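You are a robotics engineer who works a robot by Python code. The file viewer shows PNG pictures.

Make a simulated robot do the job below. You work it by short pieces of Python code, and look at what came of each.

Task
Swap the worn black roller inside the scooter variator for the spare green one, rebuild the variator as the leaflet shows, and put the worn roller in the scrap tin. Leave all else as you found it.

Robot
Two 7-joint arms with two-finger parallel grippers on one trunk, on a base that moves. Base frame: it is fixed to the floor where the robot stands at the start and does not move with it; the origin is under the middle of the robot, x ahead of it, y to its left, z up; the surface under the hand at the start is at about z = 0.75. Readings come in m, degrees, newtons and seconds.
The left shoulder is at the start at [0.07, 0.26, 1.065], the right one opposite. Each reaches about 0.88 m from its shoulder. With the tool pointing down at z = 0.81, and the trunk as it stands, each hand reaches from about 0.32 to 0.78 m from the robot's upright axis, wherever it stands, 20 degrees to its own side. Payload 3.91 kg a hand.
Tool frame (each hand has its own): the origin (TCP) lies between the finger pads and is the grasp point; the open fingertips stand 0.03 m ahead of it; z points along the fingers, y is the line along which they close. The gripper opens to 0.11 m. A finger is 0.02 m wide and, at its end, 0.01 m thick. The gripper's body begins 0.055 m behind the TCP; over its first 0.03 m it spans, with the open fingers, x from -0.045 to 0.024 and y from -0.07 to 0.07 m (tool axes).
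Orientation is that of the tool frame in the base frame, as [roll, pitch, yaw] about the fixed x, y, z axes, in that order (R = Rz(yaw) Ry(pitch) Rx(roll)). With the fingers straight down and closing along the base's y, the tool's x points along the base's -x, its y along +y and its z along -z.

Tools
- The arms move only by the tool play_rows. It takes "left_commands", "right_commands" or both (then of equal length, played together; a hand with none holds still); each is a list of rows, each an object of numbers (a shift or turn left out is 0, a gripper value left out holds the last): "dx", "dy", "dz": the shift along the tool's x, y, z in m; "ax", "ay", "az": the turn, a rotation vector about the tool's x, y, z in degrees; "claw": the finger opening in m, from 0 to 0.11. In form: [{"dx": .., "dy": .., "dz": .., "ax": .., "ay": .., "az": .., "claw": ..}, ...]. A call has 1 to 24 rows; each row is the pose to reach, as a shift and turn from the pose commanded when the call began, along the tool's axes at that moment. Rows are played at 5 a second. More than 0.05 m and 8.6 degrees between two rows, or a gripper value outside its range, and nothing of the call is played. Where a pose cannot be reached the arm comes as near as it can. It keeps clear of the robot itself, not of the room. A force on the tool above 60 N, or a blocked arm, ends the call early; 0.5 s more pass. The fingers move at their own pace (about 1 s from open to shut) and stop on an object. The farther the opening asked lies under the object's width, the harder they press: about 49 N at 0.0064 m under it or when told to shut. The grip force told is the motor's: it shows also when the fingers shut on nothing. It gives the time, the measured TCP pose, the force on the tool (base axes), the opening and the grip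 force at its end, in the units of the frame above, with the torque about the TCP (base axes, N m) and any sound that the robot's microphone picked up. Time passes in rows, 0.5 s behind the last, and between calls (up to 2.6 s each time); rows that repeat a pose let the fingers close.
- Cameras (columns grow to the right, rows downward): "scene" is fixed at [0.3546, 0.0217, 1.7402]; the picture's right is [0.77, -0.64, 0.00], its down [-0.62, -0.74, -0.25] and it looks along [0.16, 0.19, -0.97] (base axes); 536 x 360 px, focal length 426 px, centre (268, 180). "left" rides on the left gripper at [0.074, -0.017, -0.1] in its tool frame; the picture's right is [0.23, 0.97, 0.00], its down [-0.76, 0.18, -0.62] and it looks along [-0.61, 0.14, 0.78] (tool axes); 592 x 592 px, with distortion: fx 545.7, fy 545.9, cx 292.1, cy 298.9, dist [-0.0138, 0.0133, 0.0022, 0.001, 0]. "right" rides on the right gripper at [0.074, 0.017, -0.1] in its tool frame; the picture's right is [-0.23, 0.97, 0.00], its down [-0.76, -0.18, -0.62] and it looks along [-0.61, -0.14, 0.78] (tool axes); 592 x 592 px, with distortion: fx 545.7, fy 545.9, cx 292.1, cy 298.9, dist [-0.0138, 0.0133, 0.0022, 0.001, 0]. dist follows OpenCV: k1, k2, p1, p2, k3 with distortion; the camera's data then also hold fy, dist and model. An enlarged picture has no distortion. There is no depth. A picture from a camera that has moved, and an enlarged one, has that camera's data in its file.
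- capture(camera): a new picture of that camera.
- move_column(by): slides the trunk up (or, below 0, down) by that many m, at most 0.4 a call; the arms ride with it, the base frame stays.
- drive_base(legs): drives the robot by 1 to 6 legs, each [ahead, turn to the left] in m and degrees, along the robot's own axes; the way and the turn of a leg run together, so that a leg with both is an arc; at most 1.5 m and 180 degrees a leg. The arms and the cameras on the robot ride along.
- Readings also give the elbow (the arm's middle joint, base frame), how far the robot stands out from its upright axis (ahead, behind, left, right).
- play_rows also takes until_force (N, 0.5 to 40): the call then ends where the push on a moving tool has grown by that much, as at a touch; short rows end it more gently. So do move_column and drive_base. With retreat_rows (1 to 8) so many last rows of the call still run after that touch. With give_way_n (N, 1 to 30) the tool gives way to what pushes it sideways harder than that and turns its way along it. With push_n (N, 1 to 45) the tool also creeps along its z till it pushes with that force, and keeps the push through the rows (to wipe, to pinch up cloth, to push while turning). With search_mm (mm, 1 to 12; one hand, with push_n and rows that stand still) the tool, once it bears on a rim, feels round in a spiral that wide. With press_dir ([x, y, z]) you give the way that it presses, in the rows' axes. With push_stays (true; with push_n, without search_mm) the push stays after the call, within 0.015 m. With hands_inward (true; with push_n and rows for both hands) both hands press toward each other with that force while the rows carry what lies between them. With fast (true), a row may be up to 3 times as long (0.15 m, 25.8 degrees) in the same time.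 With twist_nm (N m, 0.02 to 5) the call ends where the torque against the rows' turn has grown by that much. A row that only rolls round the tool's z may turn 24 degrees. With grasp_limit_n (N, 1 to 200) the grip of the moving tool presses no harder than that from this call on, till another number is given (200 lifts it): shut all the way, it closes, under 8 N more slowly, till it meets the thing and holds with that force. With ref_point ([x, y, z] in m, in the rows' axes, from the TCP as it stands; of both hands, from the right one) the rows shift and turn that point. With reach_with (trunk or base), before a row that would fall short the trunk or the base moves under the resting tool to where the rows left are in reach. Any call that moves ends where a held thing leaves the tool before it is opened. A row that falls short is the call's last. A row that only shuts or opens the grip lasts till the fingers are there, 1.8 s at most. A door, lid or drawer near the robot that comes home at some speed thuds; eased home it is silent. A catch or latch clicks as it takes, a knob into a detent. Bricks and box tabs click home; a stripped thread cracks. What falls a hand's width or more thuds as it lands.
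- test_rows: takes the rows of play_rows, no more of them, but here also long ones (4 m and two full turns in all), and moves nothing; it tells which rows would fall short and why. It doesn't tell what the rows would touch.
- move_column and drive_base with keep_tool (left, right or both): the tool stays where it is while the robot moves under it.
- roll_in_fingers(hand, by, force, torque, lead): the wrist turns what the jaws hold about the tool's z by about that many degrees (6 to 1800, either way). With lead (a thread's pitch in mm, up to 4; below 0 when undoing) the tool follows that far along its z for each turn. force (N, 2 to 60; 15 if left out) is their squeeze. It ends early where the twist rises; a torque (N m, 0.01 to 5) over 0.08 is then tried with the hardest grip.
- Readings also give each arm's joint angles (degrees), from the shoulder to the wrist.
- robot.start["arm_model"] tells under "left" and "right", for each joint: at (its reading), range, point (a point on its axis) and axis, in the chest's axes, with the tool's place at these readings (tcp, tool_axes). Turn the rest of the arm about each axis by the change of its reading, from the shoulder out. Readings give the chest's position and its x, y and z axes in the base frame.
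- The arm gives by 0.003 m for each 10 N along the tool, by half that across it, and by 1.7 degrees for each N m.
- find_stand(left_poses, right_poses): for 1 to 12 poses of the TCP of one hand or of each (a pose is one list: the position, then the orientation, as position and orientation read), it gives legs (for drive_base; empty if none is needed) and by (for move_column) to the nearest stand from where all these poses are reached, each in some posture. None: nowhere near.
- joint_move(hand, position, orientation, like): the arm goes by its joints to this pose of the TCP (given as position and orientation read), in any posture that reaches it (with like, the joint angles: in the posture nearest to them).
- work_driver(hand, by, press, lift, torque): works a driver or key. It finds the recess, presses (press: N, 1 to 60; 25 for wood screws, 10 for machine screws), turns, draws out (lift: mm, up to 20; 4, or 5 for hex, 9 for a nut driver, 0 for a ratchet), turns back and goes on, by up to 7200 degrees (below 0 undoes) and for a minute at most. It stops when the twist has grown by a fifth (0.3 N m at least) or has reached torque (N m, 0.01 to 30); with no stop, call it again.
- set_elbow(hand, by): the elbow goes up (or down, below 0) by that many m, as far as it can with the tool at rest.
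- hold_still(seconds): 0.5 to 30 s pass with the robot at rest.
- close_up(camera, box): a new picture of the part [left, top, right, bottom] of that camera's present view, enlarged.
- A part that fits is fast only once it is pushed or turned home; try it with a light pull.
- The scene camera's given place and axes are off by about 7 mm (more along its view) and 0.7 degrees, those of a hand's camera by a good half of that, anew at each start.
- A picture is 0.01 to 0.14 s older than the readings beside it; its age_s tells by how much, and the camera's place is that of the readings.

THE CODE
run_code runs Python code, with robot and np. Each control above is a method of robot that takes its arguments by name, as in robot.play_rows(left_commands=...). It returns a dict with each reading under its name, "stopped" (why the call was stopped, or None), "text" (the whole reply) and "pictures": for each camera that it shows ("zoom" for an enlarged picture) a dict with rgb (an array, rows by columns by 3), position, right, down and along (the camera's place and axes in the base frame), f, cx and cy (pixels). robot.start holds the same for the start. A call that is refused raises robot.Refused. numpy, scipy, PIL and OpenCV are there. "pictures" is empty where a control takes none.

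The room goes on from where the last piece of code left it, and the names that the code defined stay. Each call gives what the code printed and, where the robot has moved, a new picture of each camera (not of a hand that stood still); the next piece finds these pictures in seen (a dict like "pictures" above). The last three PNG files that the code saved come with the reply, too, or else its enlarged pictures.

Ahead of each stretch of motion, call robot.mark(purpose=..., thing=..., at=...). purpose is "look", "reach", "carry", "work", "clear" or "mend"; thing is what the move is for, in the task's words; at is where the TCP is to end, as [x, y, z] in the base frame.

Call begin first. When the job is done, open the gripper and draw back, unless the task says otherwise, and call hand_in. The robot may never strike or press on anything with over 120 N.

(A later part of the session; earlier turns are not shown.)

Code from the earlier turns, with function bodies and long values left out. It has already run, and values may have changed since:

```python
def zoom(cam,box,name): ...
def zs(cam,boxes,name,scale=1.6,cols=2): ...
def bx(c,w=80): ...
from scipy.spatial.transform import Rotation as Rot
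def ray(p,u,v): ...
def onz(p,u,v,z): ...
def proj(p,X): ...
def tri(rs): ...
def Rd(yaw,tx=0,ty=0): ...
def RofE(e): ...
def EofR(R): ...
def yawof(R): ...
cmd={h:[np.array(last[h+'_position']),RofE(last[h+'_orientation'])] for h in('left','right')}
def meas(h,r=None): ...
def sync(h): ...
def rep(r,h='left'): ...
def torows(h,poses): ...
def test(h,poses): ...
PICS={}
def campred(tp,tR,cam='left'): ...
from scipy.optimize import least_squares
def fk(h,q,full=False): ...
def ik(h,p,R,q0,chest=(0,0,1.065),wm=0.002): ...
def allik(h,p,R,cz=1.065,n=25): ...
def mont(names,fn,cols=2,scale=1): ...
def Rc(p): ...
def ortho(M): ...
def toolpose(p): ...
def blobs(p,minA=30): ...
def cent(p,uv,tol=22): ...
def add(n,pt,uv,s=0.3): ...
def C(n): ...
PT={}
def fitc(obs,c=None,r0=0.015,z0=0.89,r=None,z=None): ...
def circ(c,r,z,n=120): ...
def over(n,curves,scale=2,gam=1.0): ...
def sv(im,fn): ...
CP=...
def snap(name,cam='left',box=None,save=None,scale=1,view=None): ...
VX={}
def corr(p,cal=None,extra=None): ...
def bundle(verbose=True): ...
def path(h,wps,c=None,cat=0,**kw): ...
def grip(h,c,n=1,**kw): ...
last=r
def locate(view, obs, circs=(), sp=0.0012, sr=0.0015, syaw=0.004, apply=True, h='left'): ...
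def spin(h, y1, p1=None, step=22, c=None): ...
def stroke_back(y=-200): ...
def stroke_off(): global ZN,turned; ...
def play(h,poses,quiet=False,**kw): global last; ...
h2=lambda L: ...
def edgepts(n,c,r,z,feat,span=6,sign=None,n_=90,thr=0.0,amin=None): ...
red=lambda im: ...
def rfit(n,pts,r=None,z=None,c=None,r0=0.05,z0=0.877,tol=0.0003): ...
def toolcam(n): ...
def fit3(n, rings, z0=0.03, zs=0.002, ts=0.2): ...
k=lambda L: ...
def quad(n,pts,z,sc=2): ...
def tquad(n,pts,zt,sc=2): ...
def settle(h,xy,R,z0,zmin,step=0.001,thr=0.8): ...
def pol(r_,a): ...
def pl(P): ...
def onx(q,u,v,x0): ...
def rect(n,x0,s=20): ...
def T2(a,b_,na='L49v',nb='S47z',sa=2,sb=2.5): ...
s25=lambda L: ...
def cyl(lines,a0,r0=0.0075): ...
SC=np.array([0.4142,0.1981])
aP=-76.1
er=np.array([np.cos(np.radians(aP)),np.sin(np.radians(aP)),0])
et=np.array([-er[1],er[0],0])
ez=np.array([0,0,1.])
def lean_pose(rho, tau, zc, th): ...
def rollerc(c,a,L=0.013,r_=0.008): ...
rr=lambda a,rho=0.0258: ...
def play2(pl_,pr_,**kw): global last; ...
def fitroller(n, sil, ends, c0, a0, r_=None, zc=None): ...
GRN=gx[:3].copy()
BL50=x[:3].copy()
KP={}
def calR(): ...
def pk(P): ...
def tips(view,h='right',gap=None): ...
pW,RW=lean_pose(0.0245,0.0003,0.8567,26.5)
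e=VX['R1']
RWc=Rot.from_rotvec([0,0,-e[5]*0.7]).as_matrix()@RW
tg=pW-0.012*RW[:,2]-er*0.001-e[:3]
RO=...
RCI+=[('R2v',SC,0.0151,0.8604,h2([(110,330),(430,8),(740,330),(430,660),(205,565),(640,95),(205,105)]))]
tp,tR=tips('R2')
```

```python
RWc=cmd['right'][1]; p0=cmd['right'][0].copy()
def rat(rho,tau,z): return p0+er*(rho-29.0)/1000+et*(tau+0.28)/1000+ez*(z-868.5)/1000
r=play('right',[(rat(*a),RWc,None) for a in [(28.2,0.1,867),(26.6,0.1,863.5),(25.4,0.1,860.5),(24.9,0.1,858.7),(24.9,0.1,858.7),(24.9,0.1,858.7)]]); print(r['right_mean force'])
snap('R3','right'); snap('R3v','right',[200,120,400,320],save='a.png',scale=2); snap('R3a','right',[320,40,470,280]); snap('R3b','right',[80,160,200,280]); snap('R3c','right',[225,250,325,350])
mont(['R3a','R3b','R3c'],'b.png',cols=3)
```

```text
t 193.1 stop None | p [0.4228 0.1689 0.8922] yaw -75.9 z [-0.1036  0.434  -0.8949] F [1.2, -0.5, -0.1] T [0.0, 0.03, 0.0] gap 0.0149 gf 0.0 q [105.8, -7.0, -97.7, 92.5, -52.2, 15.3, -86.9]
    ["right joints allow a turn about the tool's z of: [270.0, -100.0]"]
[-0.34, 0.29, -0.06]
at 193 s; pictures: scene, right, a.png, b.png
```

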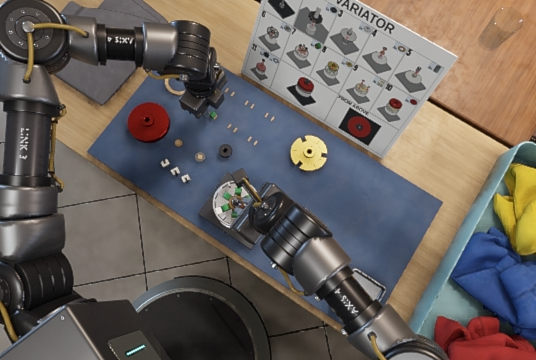

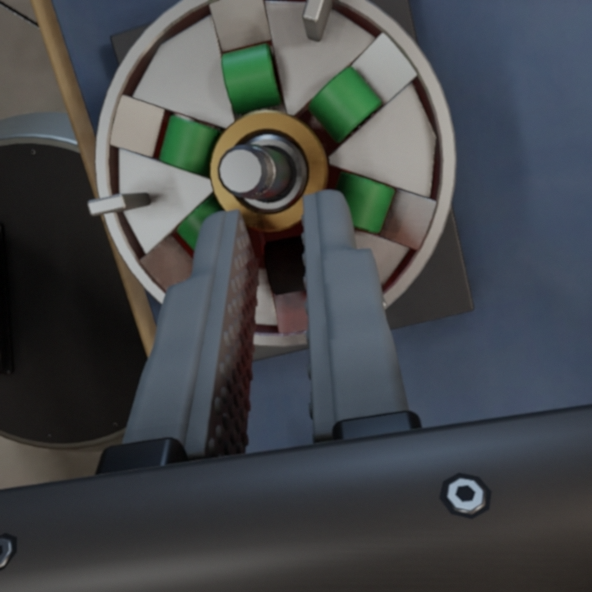

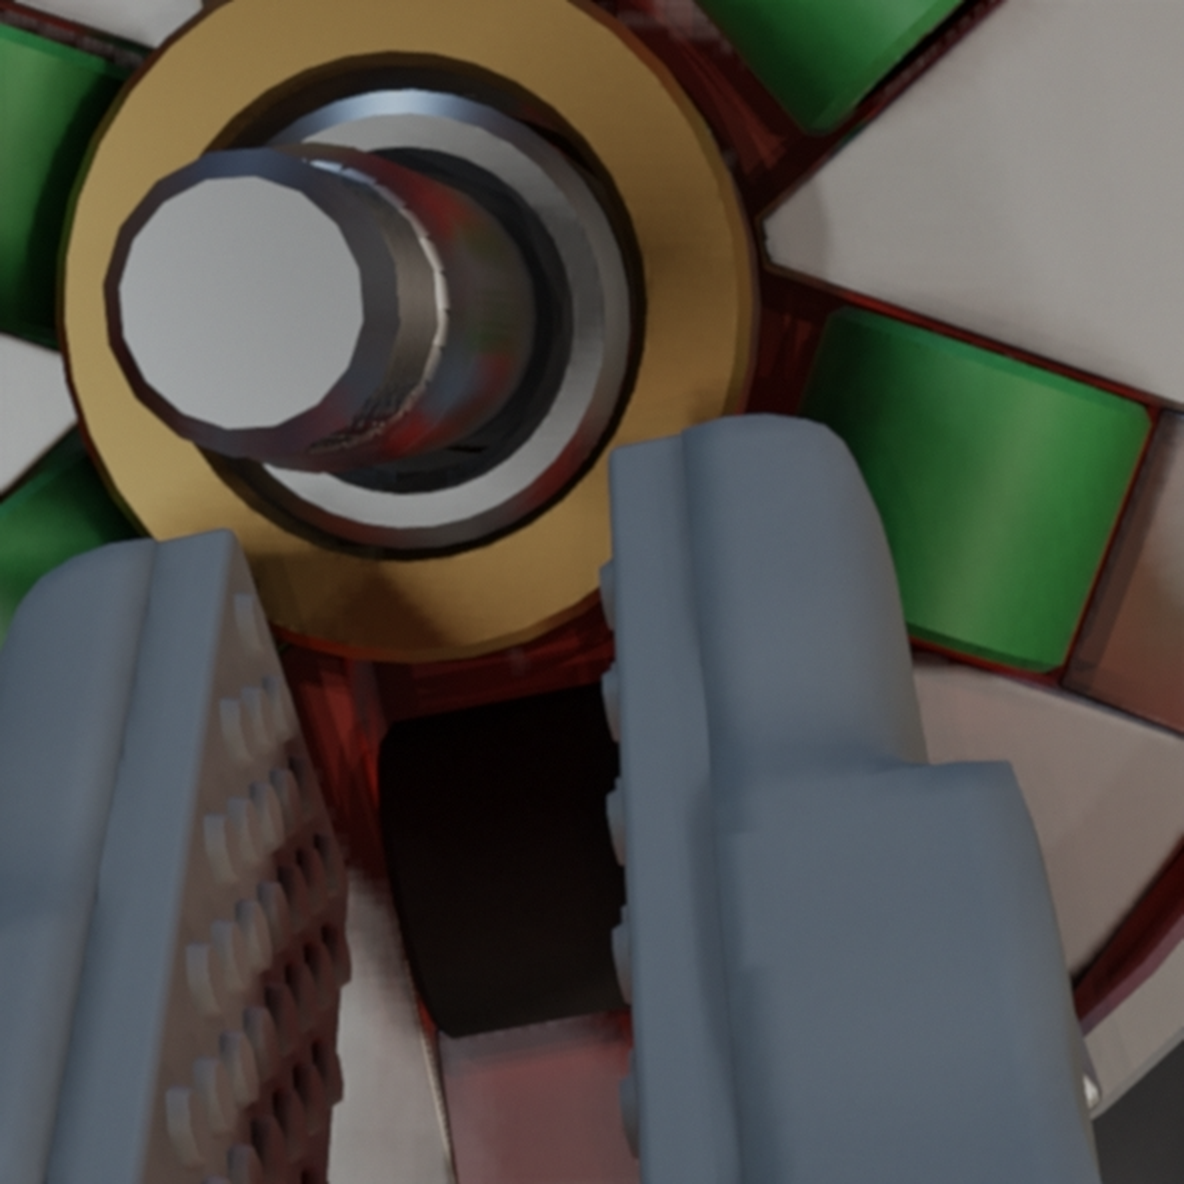

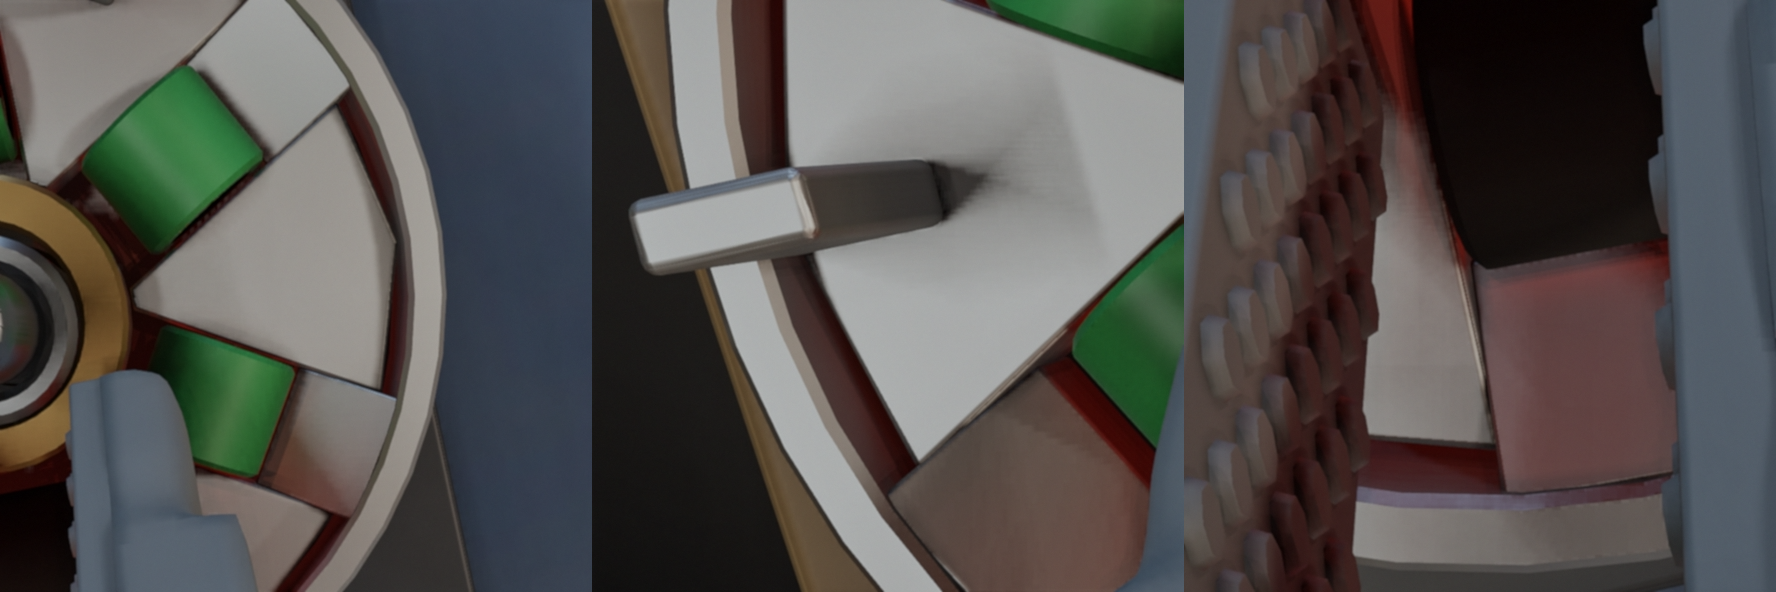

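```python
def locS(view,obs,circs,sp=0.001):
    # like locate, with the sheave's turn as a further unknown
    def f(x):
        res=[]; Rz=Rot.from_rotvec([0,0,x[6]]).as_matrix(); c=np.r_[SC,0]
        for n,P,uv,turn in obs:
            p=PICS[n]; P2=Rz@(P-c)+c if turn else P; res+=list((proj(corr(p,None,x[:6]),P2)[0]-uv)/(p['f']/545.7)/0.6)
        for n,cc,rr,zz,pts in circs:
            q=corr(PICS[n],None,x[:6]); res+=[(np.linalg.norm(onz(q,u,v,zz)[:2]-cc)-rr)/0.0002 for u,v in pts]
        return np.r_[res,(x[:3]-prior[:3])/sp,(x[3:6]-prior[3:])/0.001,x[6]/0.05]
    s=least_squares(f,np.r_[prior,0],x_scale=0.001); VX[view]=s.x[:6]; print(view,(s.x[:6]*1000).round(2),'sheave turn %.2f'%np.degrees(s.x[6]),'cost %.1f'%s.cost); return s.x
prior=VX['R2']
xs=locS('R3',[('R3v',PT['shaft'],(241/2,302/2),0),('R3a',KP['w3'],(329,514),1),('R3a',KP['w5'],(383,391),1),('R3a',KP['w6'],(335,107),1),('R3c',KP['w2'],(309,445),1),('R3b',KP['w7'],(326,463),1),('R3b',KP['pc1'],(206,167),1),('R3b',KP['pc2'],(54,276),1)],[('R3v',SC,0.0151,0.8604,h2([(68,300),(738,300),(410,648),(150,50),(640,60),(140,515)]))])
tp,tR=tips('R3')
for uv in [(381,738),(445,1036)]: print(pk(onz(C('R3v'),uv[0]/2,uv[1]/2,0.852)))
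```

```text
R3 [-0.67 -0.77 -0.91  1.27 -0.95  3.96] sheave turn -0.03 cost 16.3
corner x-1 [[24.8, -7.2, 858.2], [24.8, 7.7, 858.2]]
corner x+1 [[6.9, -7.2, 867.1], [6.9, 7.7, 867.1]]
[ 19.3  -6.3 852. ]
[ 34.3  -6.2 852. ]
at 193 s; pictures: none, as the robot has not moved
```

```python
pF=cmd['right'][0]-er*0.0004-et*0.0001-ez*0.0017
r=play('right',[(pF,RWc,None)]*3); f=r['right_mean force']; print(f)
if np.linalg.norm(f)<3.5:
    r=play('right',[(pF,RWc,0.0105)]*3); print(r['right_mean force'])
snap('R4','right'); snap('R4v','right',[200,120,400,320]); sv(over('R4v',[],gam=0.6),'a.png')
```

```text
t 193.8 stop None | p [0.4229 0.1709 0.8896] yaw -75.8 z [-0.1031  0.4358 -0.8941] F [0.2, 0.9, 0.3] T [0.0, -0.01, -0.02] gap 0.0149 gf 0.0 q [105.6, -7.1, -97.8, 92.5, -52.1, 15.1, -87.0]
    ["right joints allow a turn about the tool's z of: [270.0, -100.0]"]
[-0.33, 0.14, 0.63]
t 194.8 stop None | p [0.4231 0.1711 0.8895] yaw -75.9 z [-0.1032  0.4325 -0.8957] F [-0.1, 0.2, 0.8] T [0.01, 0.01, -0.01] gap 0.0122 gf 10.9 q [105.6, -7.1, -97.8, 92.4, -52.1, 15.1, -87.0]
    ["right joints allow a turn about the tool's z of: [270.0, -100.0]"]
[0.06, 0.04, 0.26]
at 195 s; pictures: scene, a.png
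```

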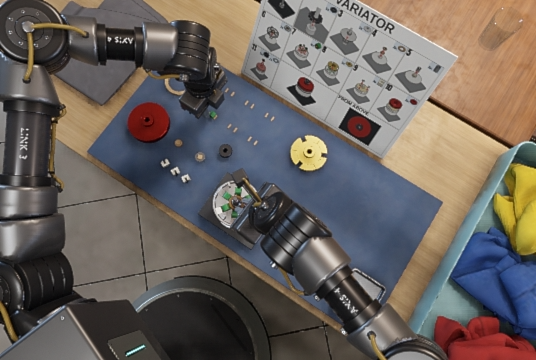

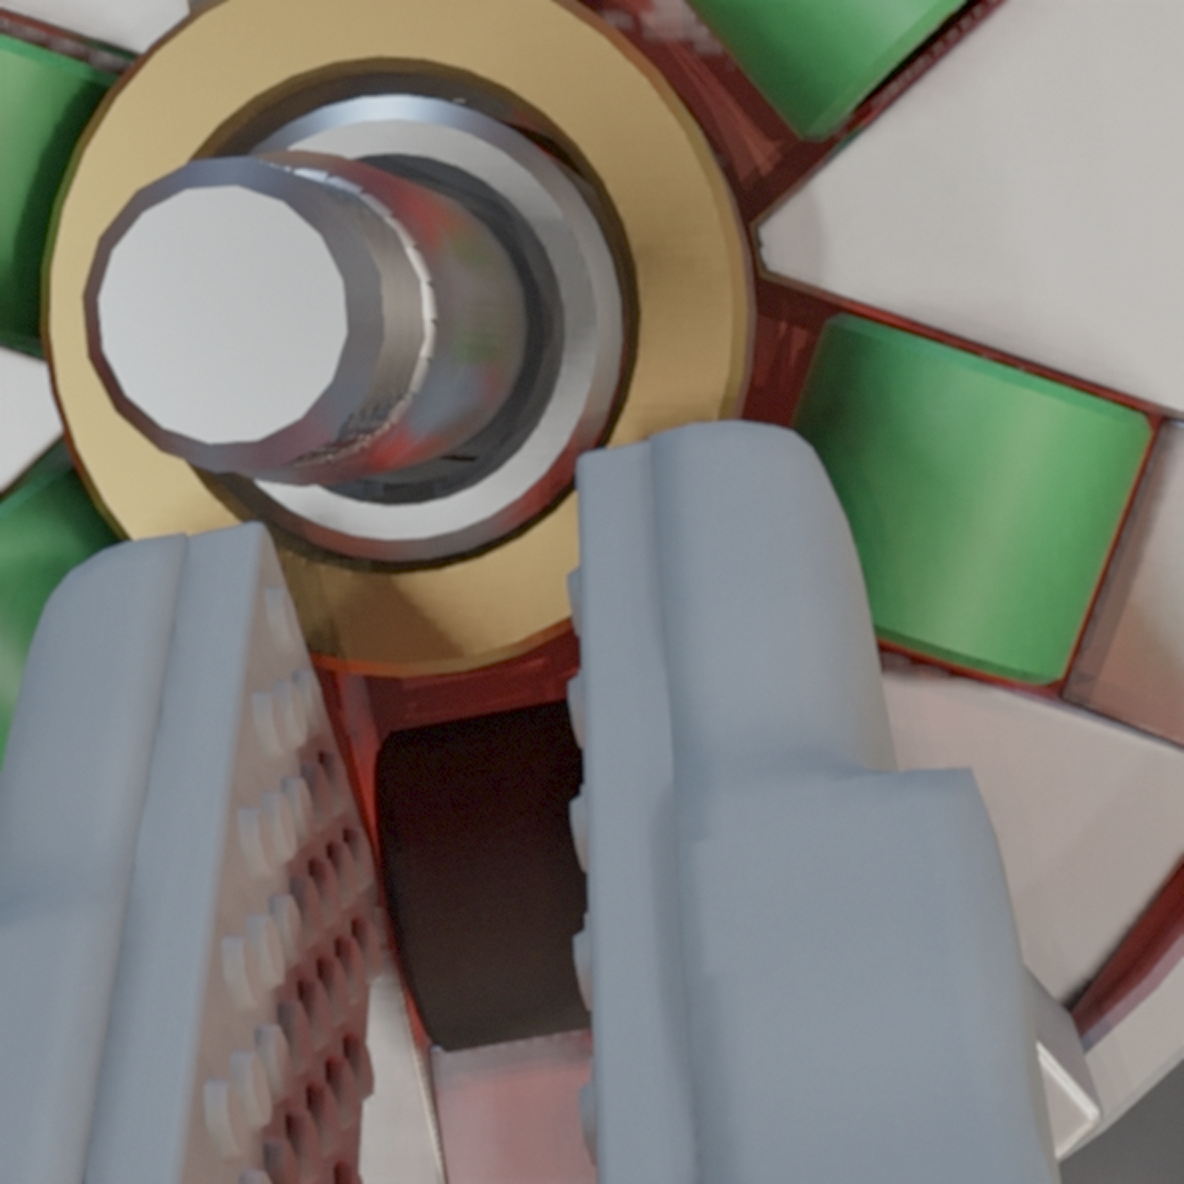

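```python
robot.mark(purpose='carry',thing='worn black roller',at=[0.50,-0.13,0.85])
r=play('right',[(pF+ez*d+er*d*0.1,RWc,None) for d in (0.001,0.003,0.006,0.009,0.011)])
snap('R5','right'); snap('R5v','right',[200,120,400,320]); sv(over('R5v',[],gam=0.6),'a.png')
q=C('S0')
```

```text
t 196.1 stop None | p [0.4227 0.1688 0.9005] yaw -75.9 z [-0.1032  0.4325 -0.8957] F [0.0, -0.4, -0.3] T [0.01, 0.03, 0.01] gap 0.0122 gf 11.6 q [106.6, -6.8, -97.1, 92.5, -52.6, 16.0, -86.6]
    ["right joints allow a turn about the tool's z of: [270.0, -100.0]"]
at 196 s; pictures: scene, right, a.png
```

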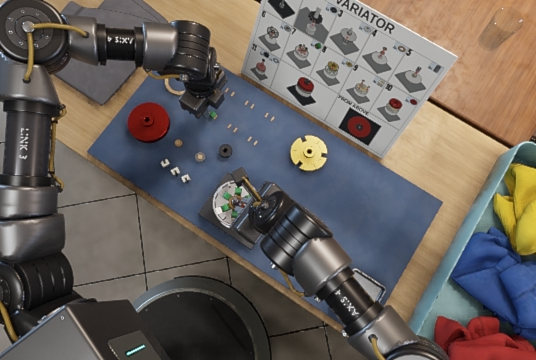

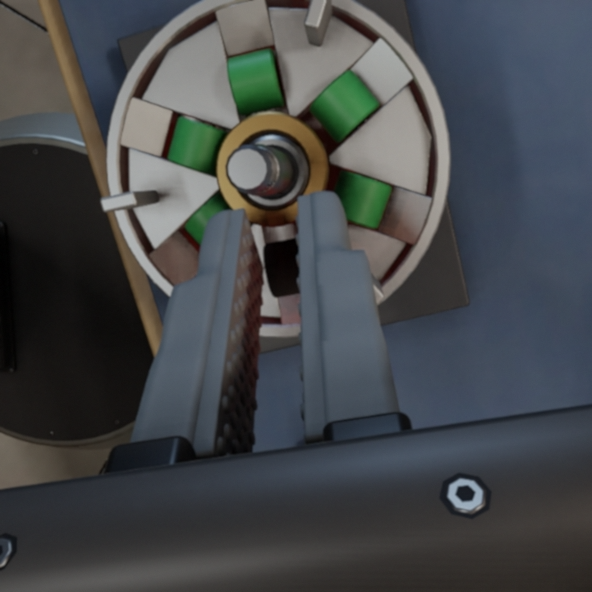

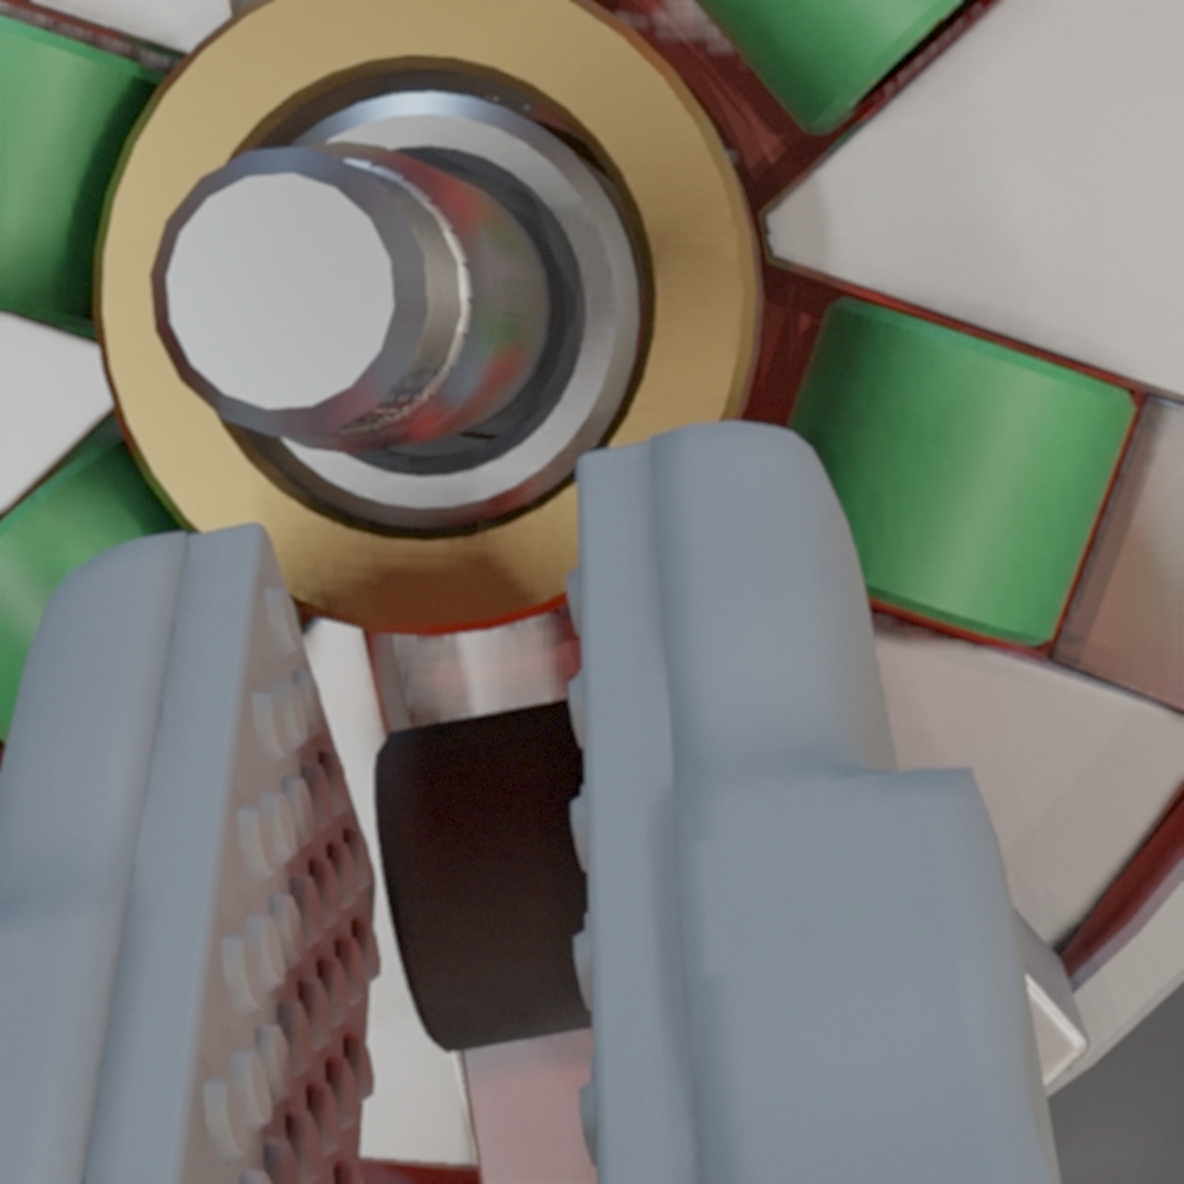

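```python
snap('S5t','scene',bx((365,295),110),save='a.png',scale=2)
q0=C('R0'); qs=C('S0')
for z in (0.775,0.785): print(z,[onz(q0,u,v,z).round(3).tolist() for u,v in[(95,41),(180,153),(100,202),(10,99)]])
for z in (0.775,0.785): print(z,[onz(qs,u,v,z).round(3).tolist() for u,v in[(386,290),(364,329),(353,265)]])
sv(PICS['R0']['rgb'],'b.png')
for z in (0.85,0.9,0.95): print(z,[onz(qs,u,v,z).round(3).tolist() for u,v in[(400,352),(450,265),(500,170)]],[onz(q0,u,v,z).round(3).tolist() for u,v in[(80,350),(200,458)]])
```

```text
0.775 [[0.444, -0.098, 0.775], [0.536, -0.068, 0.775], [0.563, -0.149, 0.775], [0.468, -0.177, 0.775]]
0.785 [[0.443, -0.094, 0.785], [0.533, -0.065, 0.785], [0.558, -0.144, 0.785], [0.466, -0.171, 0.785]]
0.775 [[0.556, -0.145, 0.775], [0.464, -0.175, 0.775], [0.535, -0.06, 0.775]]
0.785 [[0.554, -0.144, 0.785], [0.463, -0.173, 0.785], [0.534, -0.059, 0.785]]
0.85 [[0.481, -0.236, 0.85], [0.677, -0.179, 0.85], [0.905, -0.103, 0.85]] [[0.656, -0.188, 0.85], [0.823, -0.138, 0.85]]
0.9 [[0.474, -0.222, 0.9], [0.658, -0.168, 0.9], [0.874, -0.096, 0.9]] [[0.615, -0.152, 0.9], [0.757, -0.109, 0.9]]
0.95 [[0.467, -0.207, 0.95], [0.64, -0.156, 0.95], [0.843, -0.089, 0.95]] [[0.574, -0.116, 0.95], [0.692, -0.08, 0.95]]
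at 196 s; pictures: a.png, b.png
```

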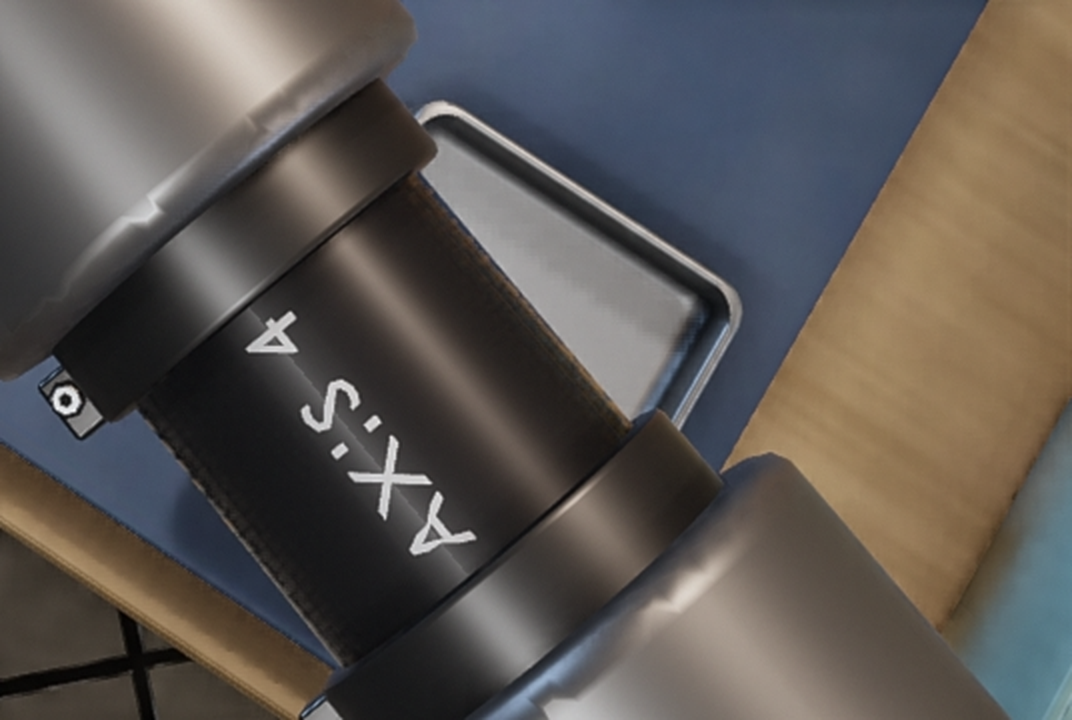

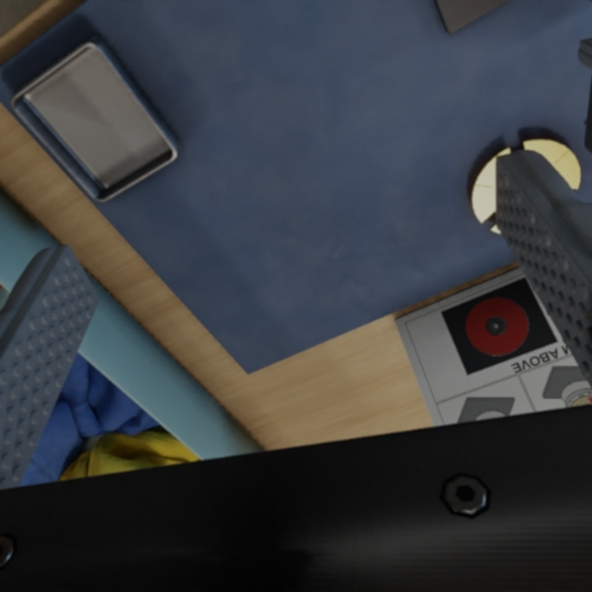

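```python
TIN=np.array([0.496,-0.100]); RT=Rd(-74)
p0=cmd['right'][0].copy()
pr_=path('right',[(p0+ez*0.035+er*0.012,RWc),((0.455,0.05,0.935),lean_pose(0,0,0,15)[1]),((TIN[0],TIN[1],0.885),RT),((TIN[0],TIN[1],0.842),RT)],v=0.024,blend=0.02)
RG=Rd(17.8-90+0.15); tg=np.r_[GRN[:2]+RG[:2,0]*0.006,0.8049]-BL50
pl_=path('left',[(tg,RG)],v=0.005)
print(np.array([p[0] for p in pr_]))
robot.mark(purpose='carry',thing='worn black roller (right hand); left hand reaches for the spare green roller',at=[TIN[0],TIN[1],0.842])
r=play2(pl_,pr_)
snap('L51'); snap('L51g','left',[225,150,365,290],save='a.png',scale=2); snap('R6','right'); snap('S51z','scene',bx((236,203),80),save='b.png',scale=2.5)
```

```text
[[ 0.4228  0.1673  0.9067]
 [ 0.4243  0.1613  0.923 ]
 [ 0.4282  0.1468  0.9349]
 [ 0.4343  0.1248  0.9358]
 [ 0.4406  0.102   0.9356]
 [ 0.4469  0.0792  0.9353]
 [ 0.4532  0.0565  0.9344]
 [ 0.4593  0.0344  0.9298]
 [ 0.4652  0.0127  0.9226]
 [ 0.4711 -0.009   0.9153]
 [ 0.4771 -0.0307  0.9081]
 [ 0.483  -0.0524  0.9009]
 [ 0.4889 -0.0741  0.8936]
 [ 0.4941 -0.0931  0.8843]
 [ 0.496  -0.1     0.8658]
 [ 0.496  -0.1     0.8479]
 [ 0.496  -0.1     0.842 ]]
every row is in reach
t 200.0 stop None | p [0.5091 0.4326 0.805 ] yaw -72.5 z [-0.0005  0.0017 -1.    ] F [0.1, -0.8, 0.3] T [0.01, -0.01, 0.02] gap 0.0225 gf 0.1 q [114.3, 50.9, -129.6, 99.1, -67.8, 11.7, 62.7]
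    ["left joints allow a turn about the tool's z of: [240.0, -110.0]", "right joints allow a turn about the tool's z of: [280.0, -70.0]"]
t 200.0 stop None | p [ 0.496  -0.1004  0.84  ] yaw -74.0 z [-0.0034 -0.001  -1.    ] F [0.5, 0.1, 0.0] T [0.0, 0.01, 0.0] gap 0.0122 gf 11.2 q [111.3, 12.4, -114.3, 104.7, -66.0, 15.5, -105.0]
    ["left joints allow a turn about the tool's z of: [240.0, -110.0]", "right joints allow a turn about the tool's z of: [280.0, -70.0]"]
at 200 s; pictures: scene, right, left, a.png, b.png
```

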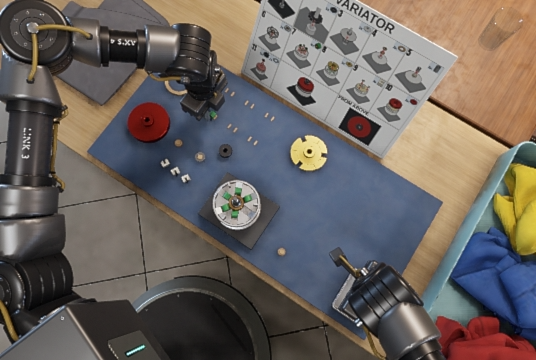

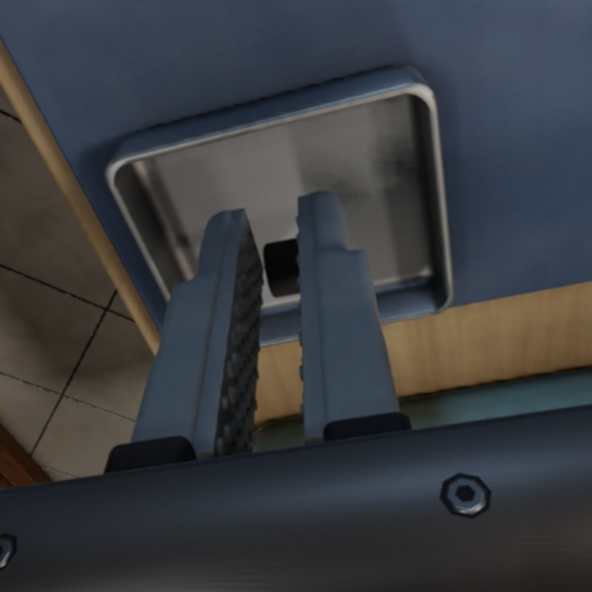

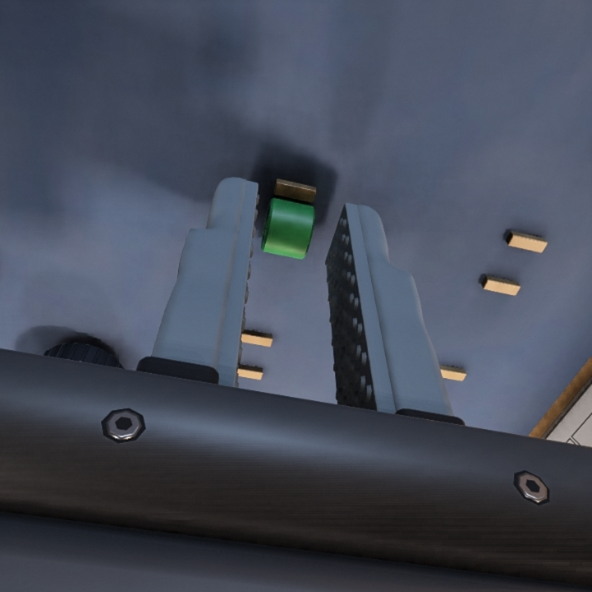

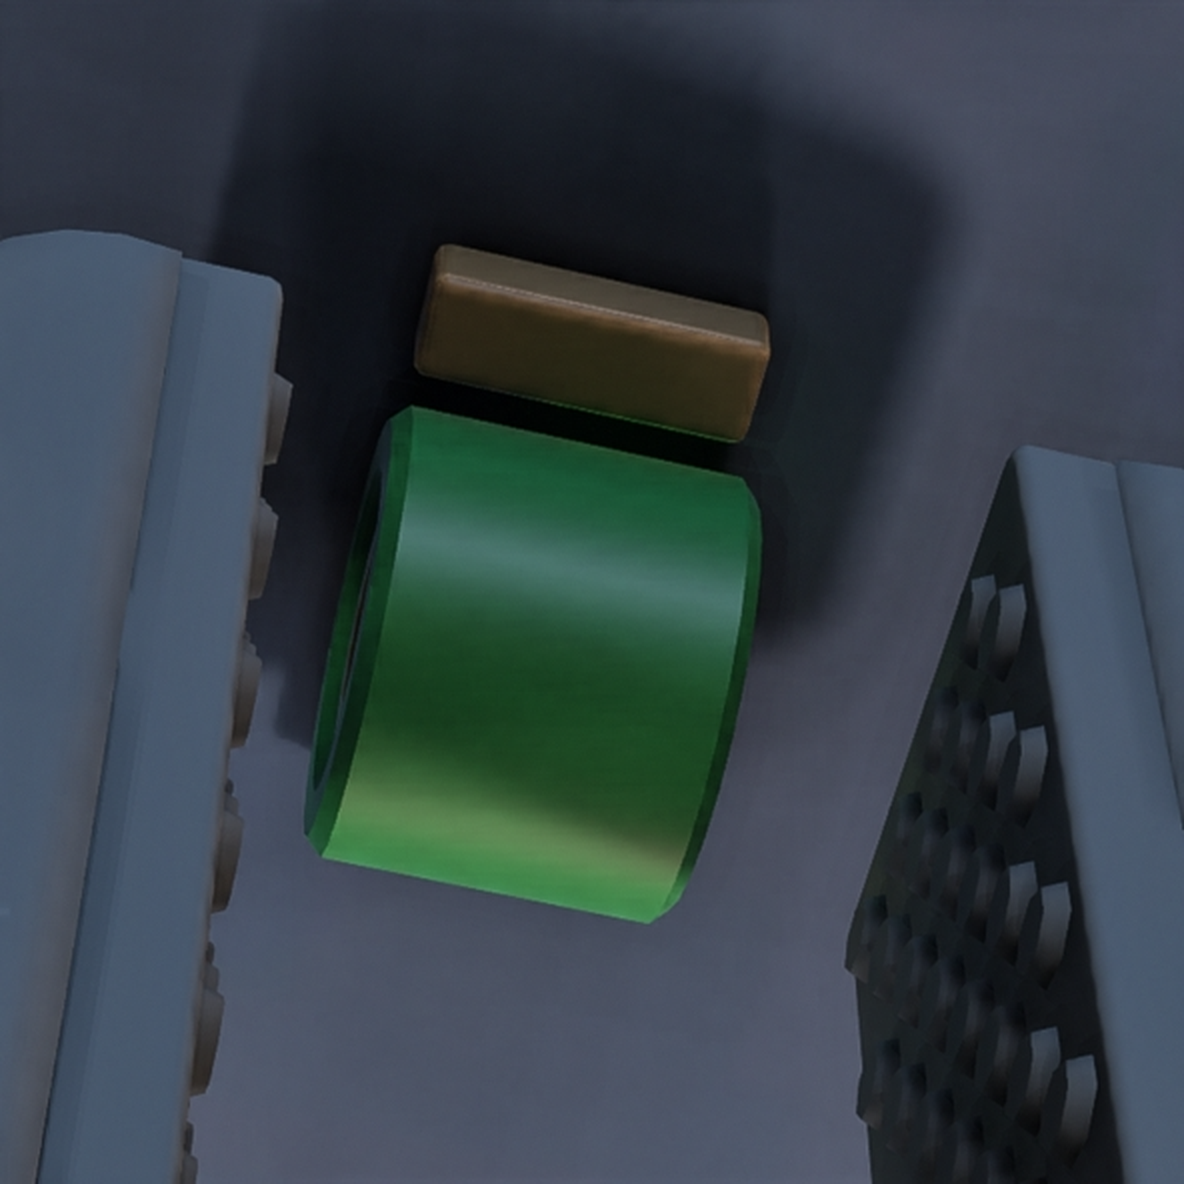

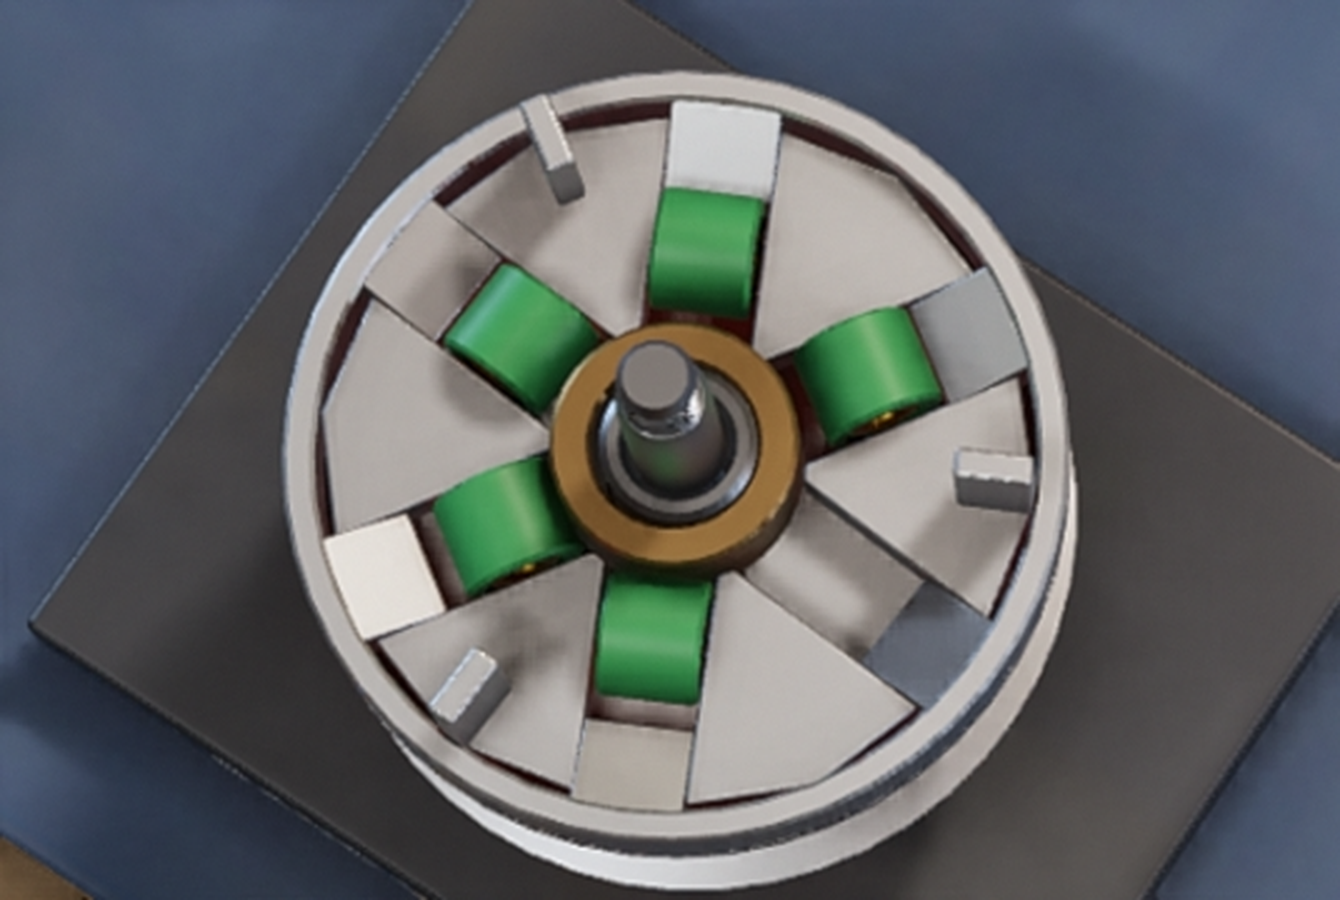

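```python
snap('L51r','left',[465,210,565,310]); bb=blobs(PICS['L51r']); print(bb)
x=locate('L51',[('L51r',PT['F1'],bb[0][0]),('L51r',PT['F2'],bb[1][0]),('L51g',PT['N1'],(593/2,358/2))],sp=0.0015,sr=0.002,apply=False)
gx=fitroller('L51g',h2([(413,406),(743,478),(324,857),(651,924)]),[(-1,(400/2,530/2)),(-1,(365/2,700/2)),(1,(742/2,620/2)),(1,(708/2,790/2))],GRN,17.8,zc=0.7616)
tp=CP['L51'][0]+x[:3]; rel=RG.T@(gx[:3]-tp); print('roller in tool',rel*1000)
pgr=cmd['left'][0]+RG@[np.clip(rel[0]+0.006,-.001,.001),rel[1]*0.8,np.clip(rel[2]-0.0354,-.0015,.0015)]
robot.mark(purpose='reach',thing='spare green roller',at=pgr.tolist())
r=play('left',[(pgr,RG,None),(pgr,RG,0.0102),(pgr,RG,0.0102)])
snap('L52'); snap('L52g','left',[225,150,365,290],save='a.png',scale=2); snap('L52r','left',[465,210,565,310])
```

```text
[([373.9, 202.1], 12745), ([219.0, 460.1], 10780)]
locate L51 [ 1.71 -1.15 -1.11 -0.08 -0.02 -3.64] sd [0.18 0.19 0.34 1.98 1.93 1.97] cost 2.1 -> [0.5085 0.4319 0.8058]
roller [0.5097 0.4264 0.7695] ang 17.6 r 7.91 halflen 5.92 cost 0.7
roller in tool [-5.5348 -0.6291 36.3185]
t 201.1 stop None | p [0.5082 0.4329 0.8051] yaw -72.5 z [-0.0005  0.0017 -1.    ] F [-0.3, 0.6, 1.4] T [0.04, 0.01, 0.01] gap 0.0124 gf 15.6 q [114.2, 51.1, -129.6, 99.2, -67.7, 11.5, 62.7]
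    ["left joints allow a turn about the tool's z of: [240.0, -110.0]"]
at 201 s; pictures: scene, left, a.png
```

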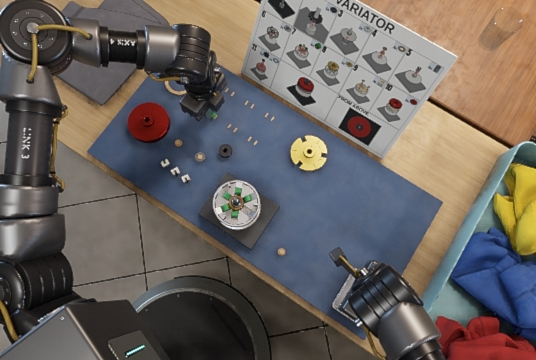

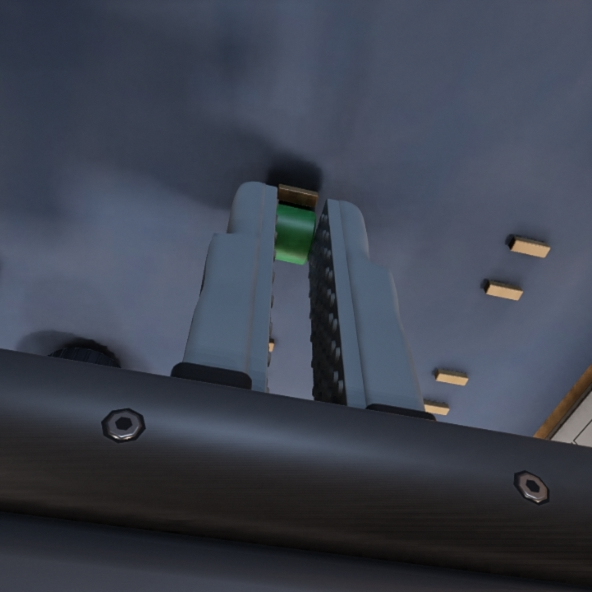

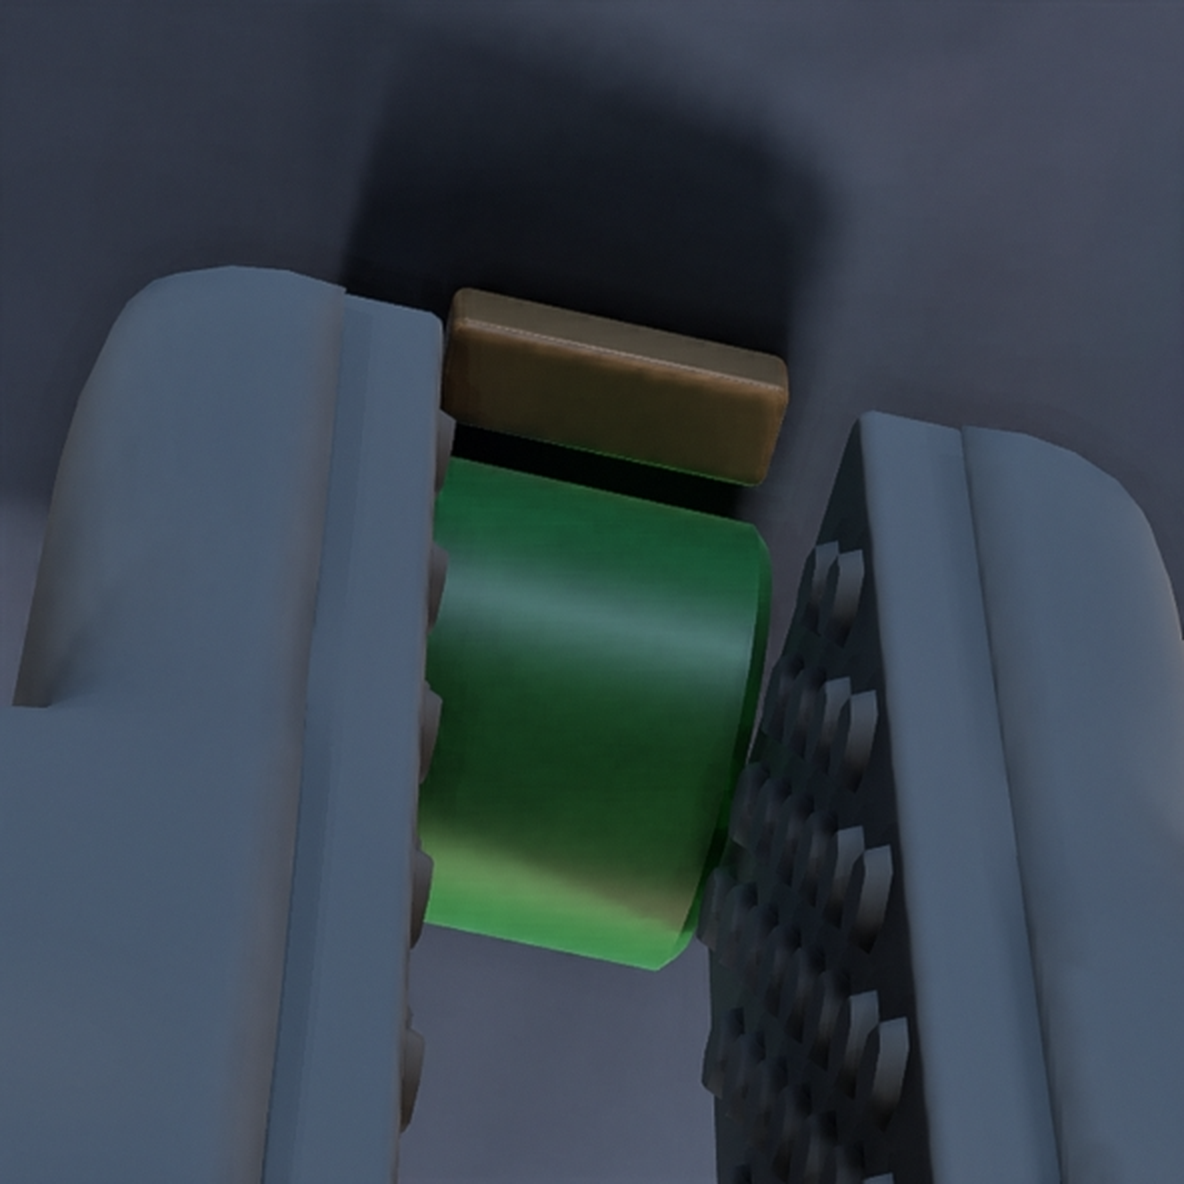

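```python
bb=blobs(PICS['L52r'])
x=locate('L52',[('L52r',PT['F1'],bb[0][0]),('L52r',PT['F2'],bb[1][0]),('L52g',PT['N1'],(613/2,402/2))],sp=0.0015,sr=0.002,apply=False)
gx=fitroller('L52g',h2([(455,458),(752,524),(428,923),(656,970)]),[(1,(752/2,660/2)),(1,(720/2,830/2)),(-1,(390/2,660/2))],GRN,17.8,zc=0.7616)
REL=RG.T@(gx[:3]-(CP['L52'][0]+x[:3])); REL[1]=0; print(REL*1000)
RI=Rd(aP+0.2)
def tcp_for(rho,tau,zc): return np.r_[SC,0]+er*rho+et*tau+ez*zc-RI@REL
th=tcp_for(0.0255,0,0.8715)-[0.0005,-0.0007,0.0005]; print(th)
robot.mark(purpose='carry',thing='spare green roller',at=tcp_for(0.0255,0,0.857).tolist())
p0=cmd['left'][0].copy()
ps=[(p0+ez*0.003,RG,None)]+path('left',[(p0+ez*0.06,RG),((0.465,0.31,0.962),RI),((th[0],th[1],0.962),RI),(th,RI)],blend=0.02,v=0.032)
print(np.array([p[0] for p in ps]))
r=play('left',ps)
snap('L53'); snap('L53g','left',[215,120,385,290],save='a.png',scale=2)
```

```text
locate L52 [ 1.25 -0.94 -1.55 -0.13  0.12 -2.95] sd [0.18 0.19 0.34 1.98 1.93 1.98] cost 1.8 -> [0.5075 0.4324 0.8045]
roller [0.5093 0.4262 0.7695] ang 17.5 r 7.92 halflen 5.97 cost 1.1
[-6.4712  0.     34.9552]
[0.4182 0.1803 0.906 ]
[[0.5062 0.4333 0.809 ]
 [0.5062 0.4333 0.814 ]
 [0.5062 0.4333 0.8381]
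 [0.5043 0.4277 0.8672]
 [0.497  0.4058 0.8875]
 [0.4889 0.3814 0.9064]
 [0.4807 0.3571 0.9254]
 [0.4726 0.3327 0.9443]
 [0.4639 0.3072 0.9596]
 [0.4534 0.2779 0.962 ]
 [0.4426 0.2479 0.962 ]
 [0.4318 0.2179 0.962 ]
 [0.4216 0.1896 0.9602]
 [0.4182 0.1803 0.938 ]
 [0.4182 0.1803 0.914 ]
 [0.4182 0.1803 0.906 ]]
t 204.7 stop None | p [0.4191 0.1795 0.9049] yaw -76.2 z [ 0.0008 -0.0034 -1.    ] F [0.2, 0.3, 0.5] T [0.0, -0.02, 0.04] gap 0.0124 gf 15.5 q [124.2, 26.1, -114.5, 128.0, -64.6, 18.9, 113.3]
    ["left joints allow a turn about the tool's z of: [280.0, -60.0]"]
at 205 s; pictures: scene, left, a.png
```

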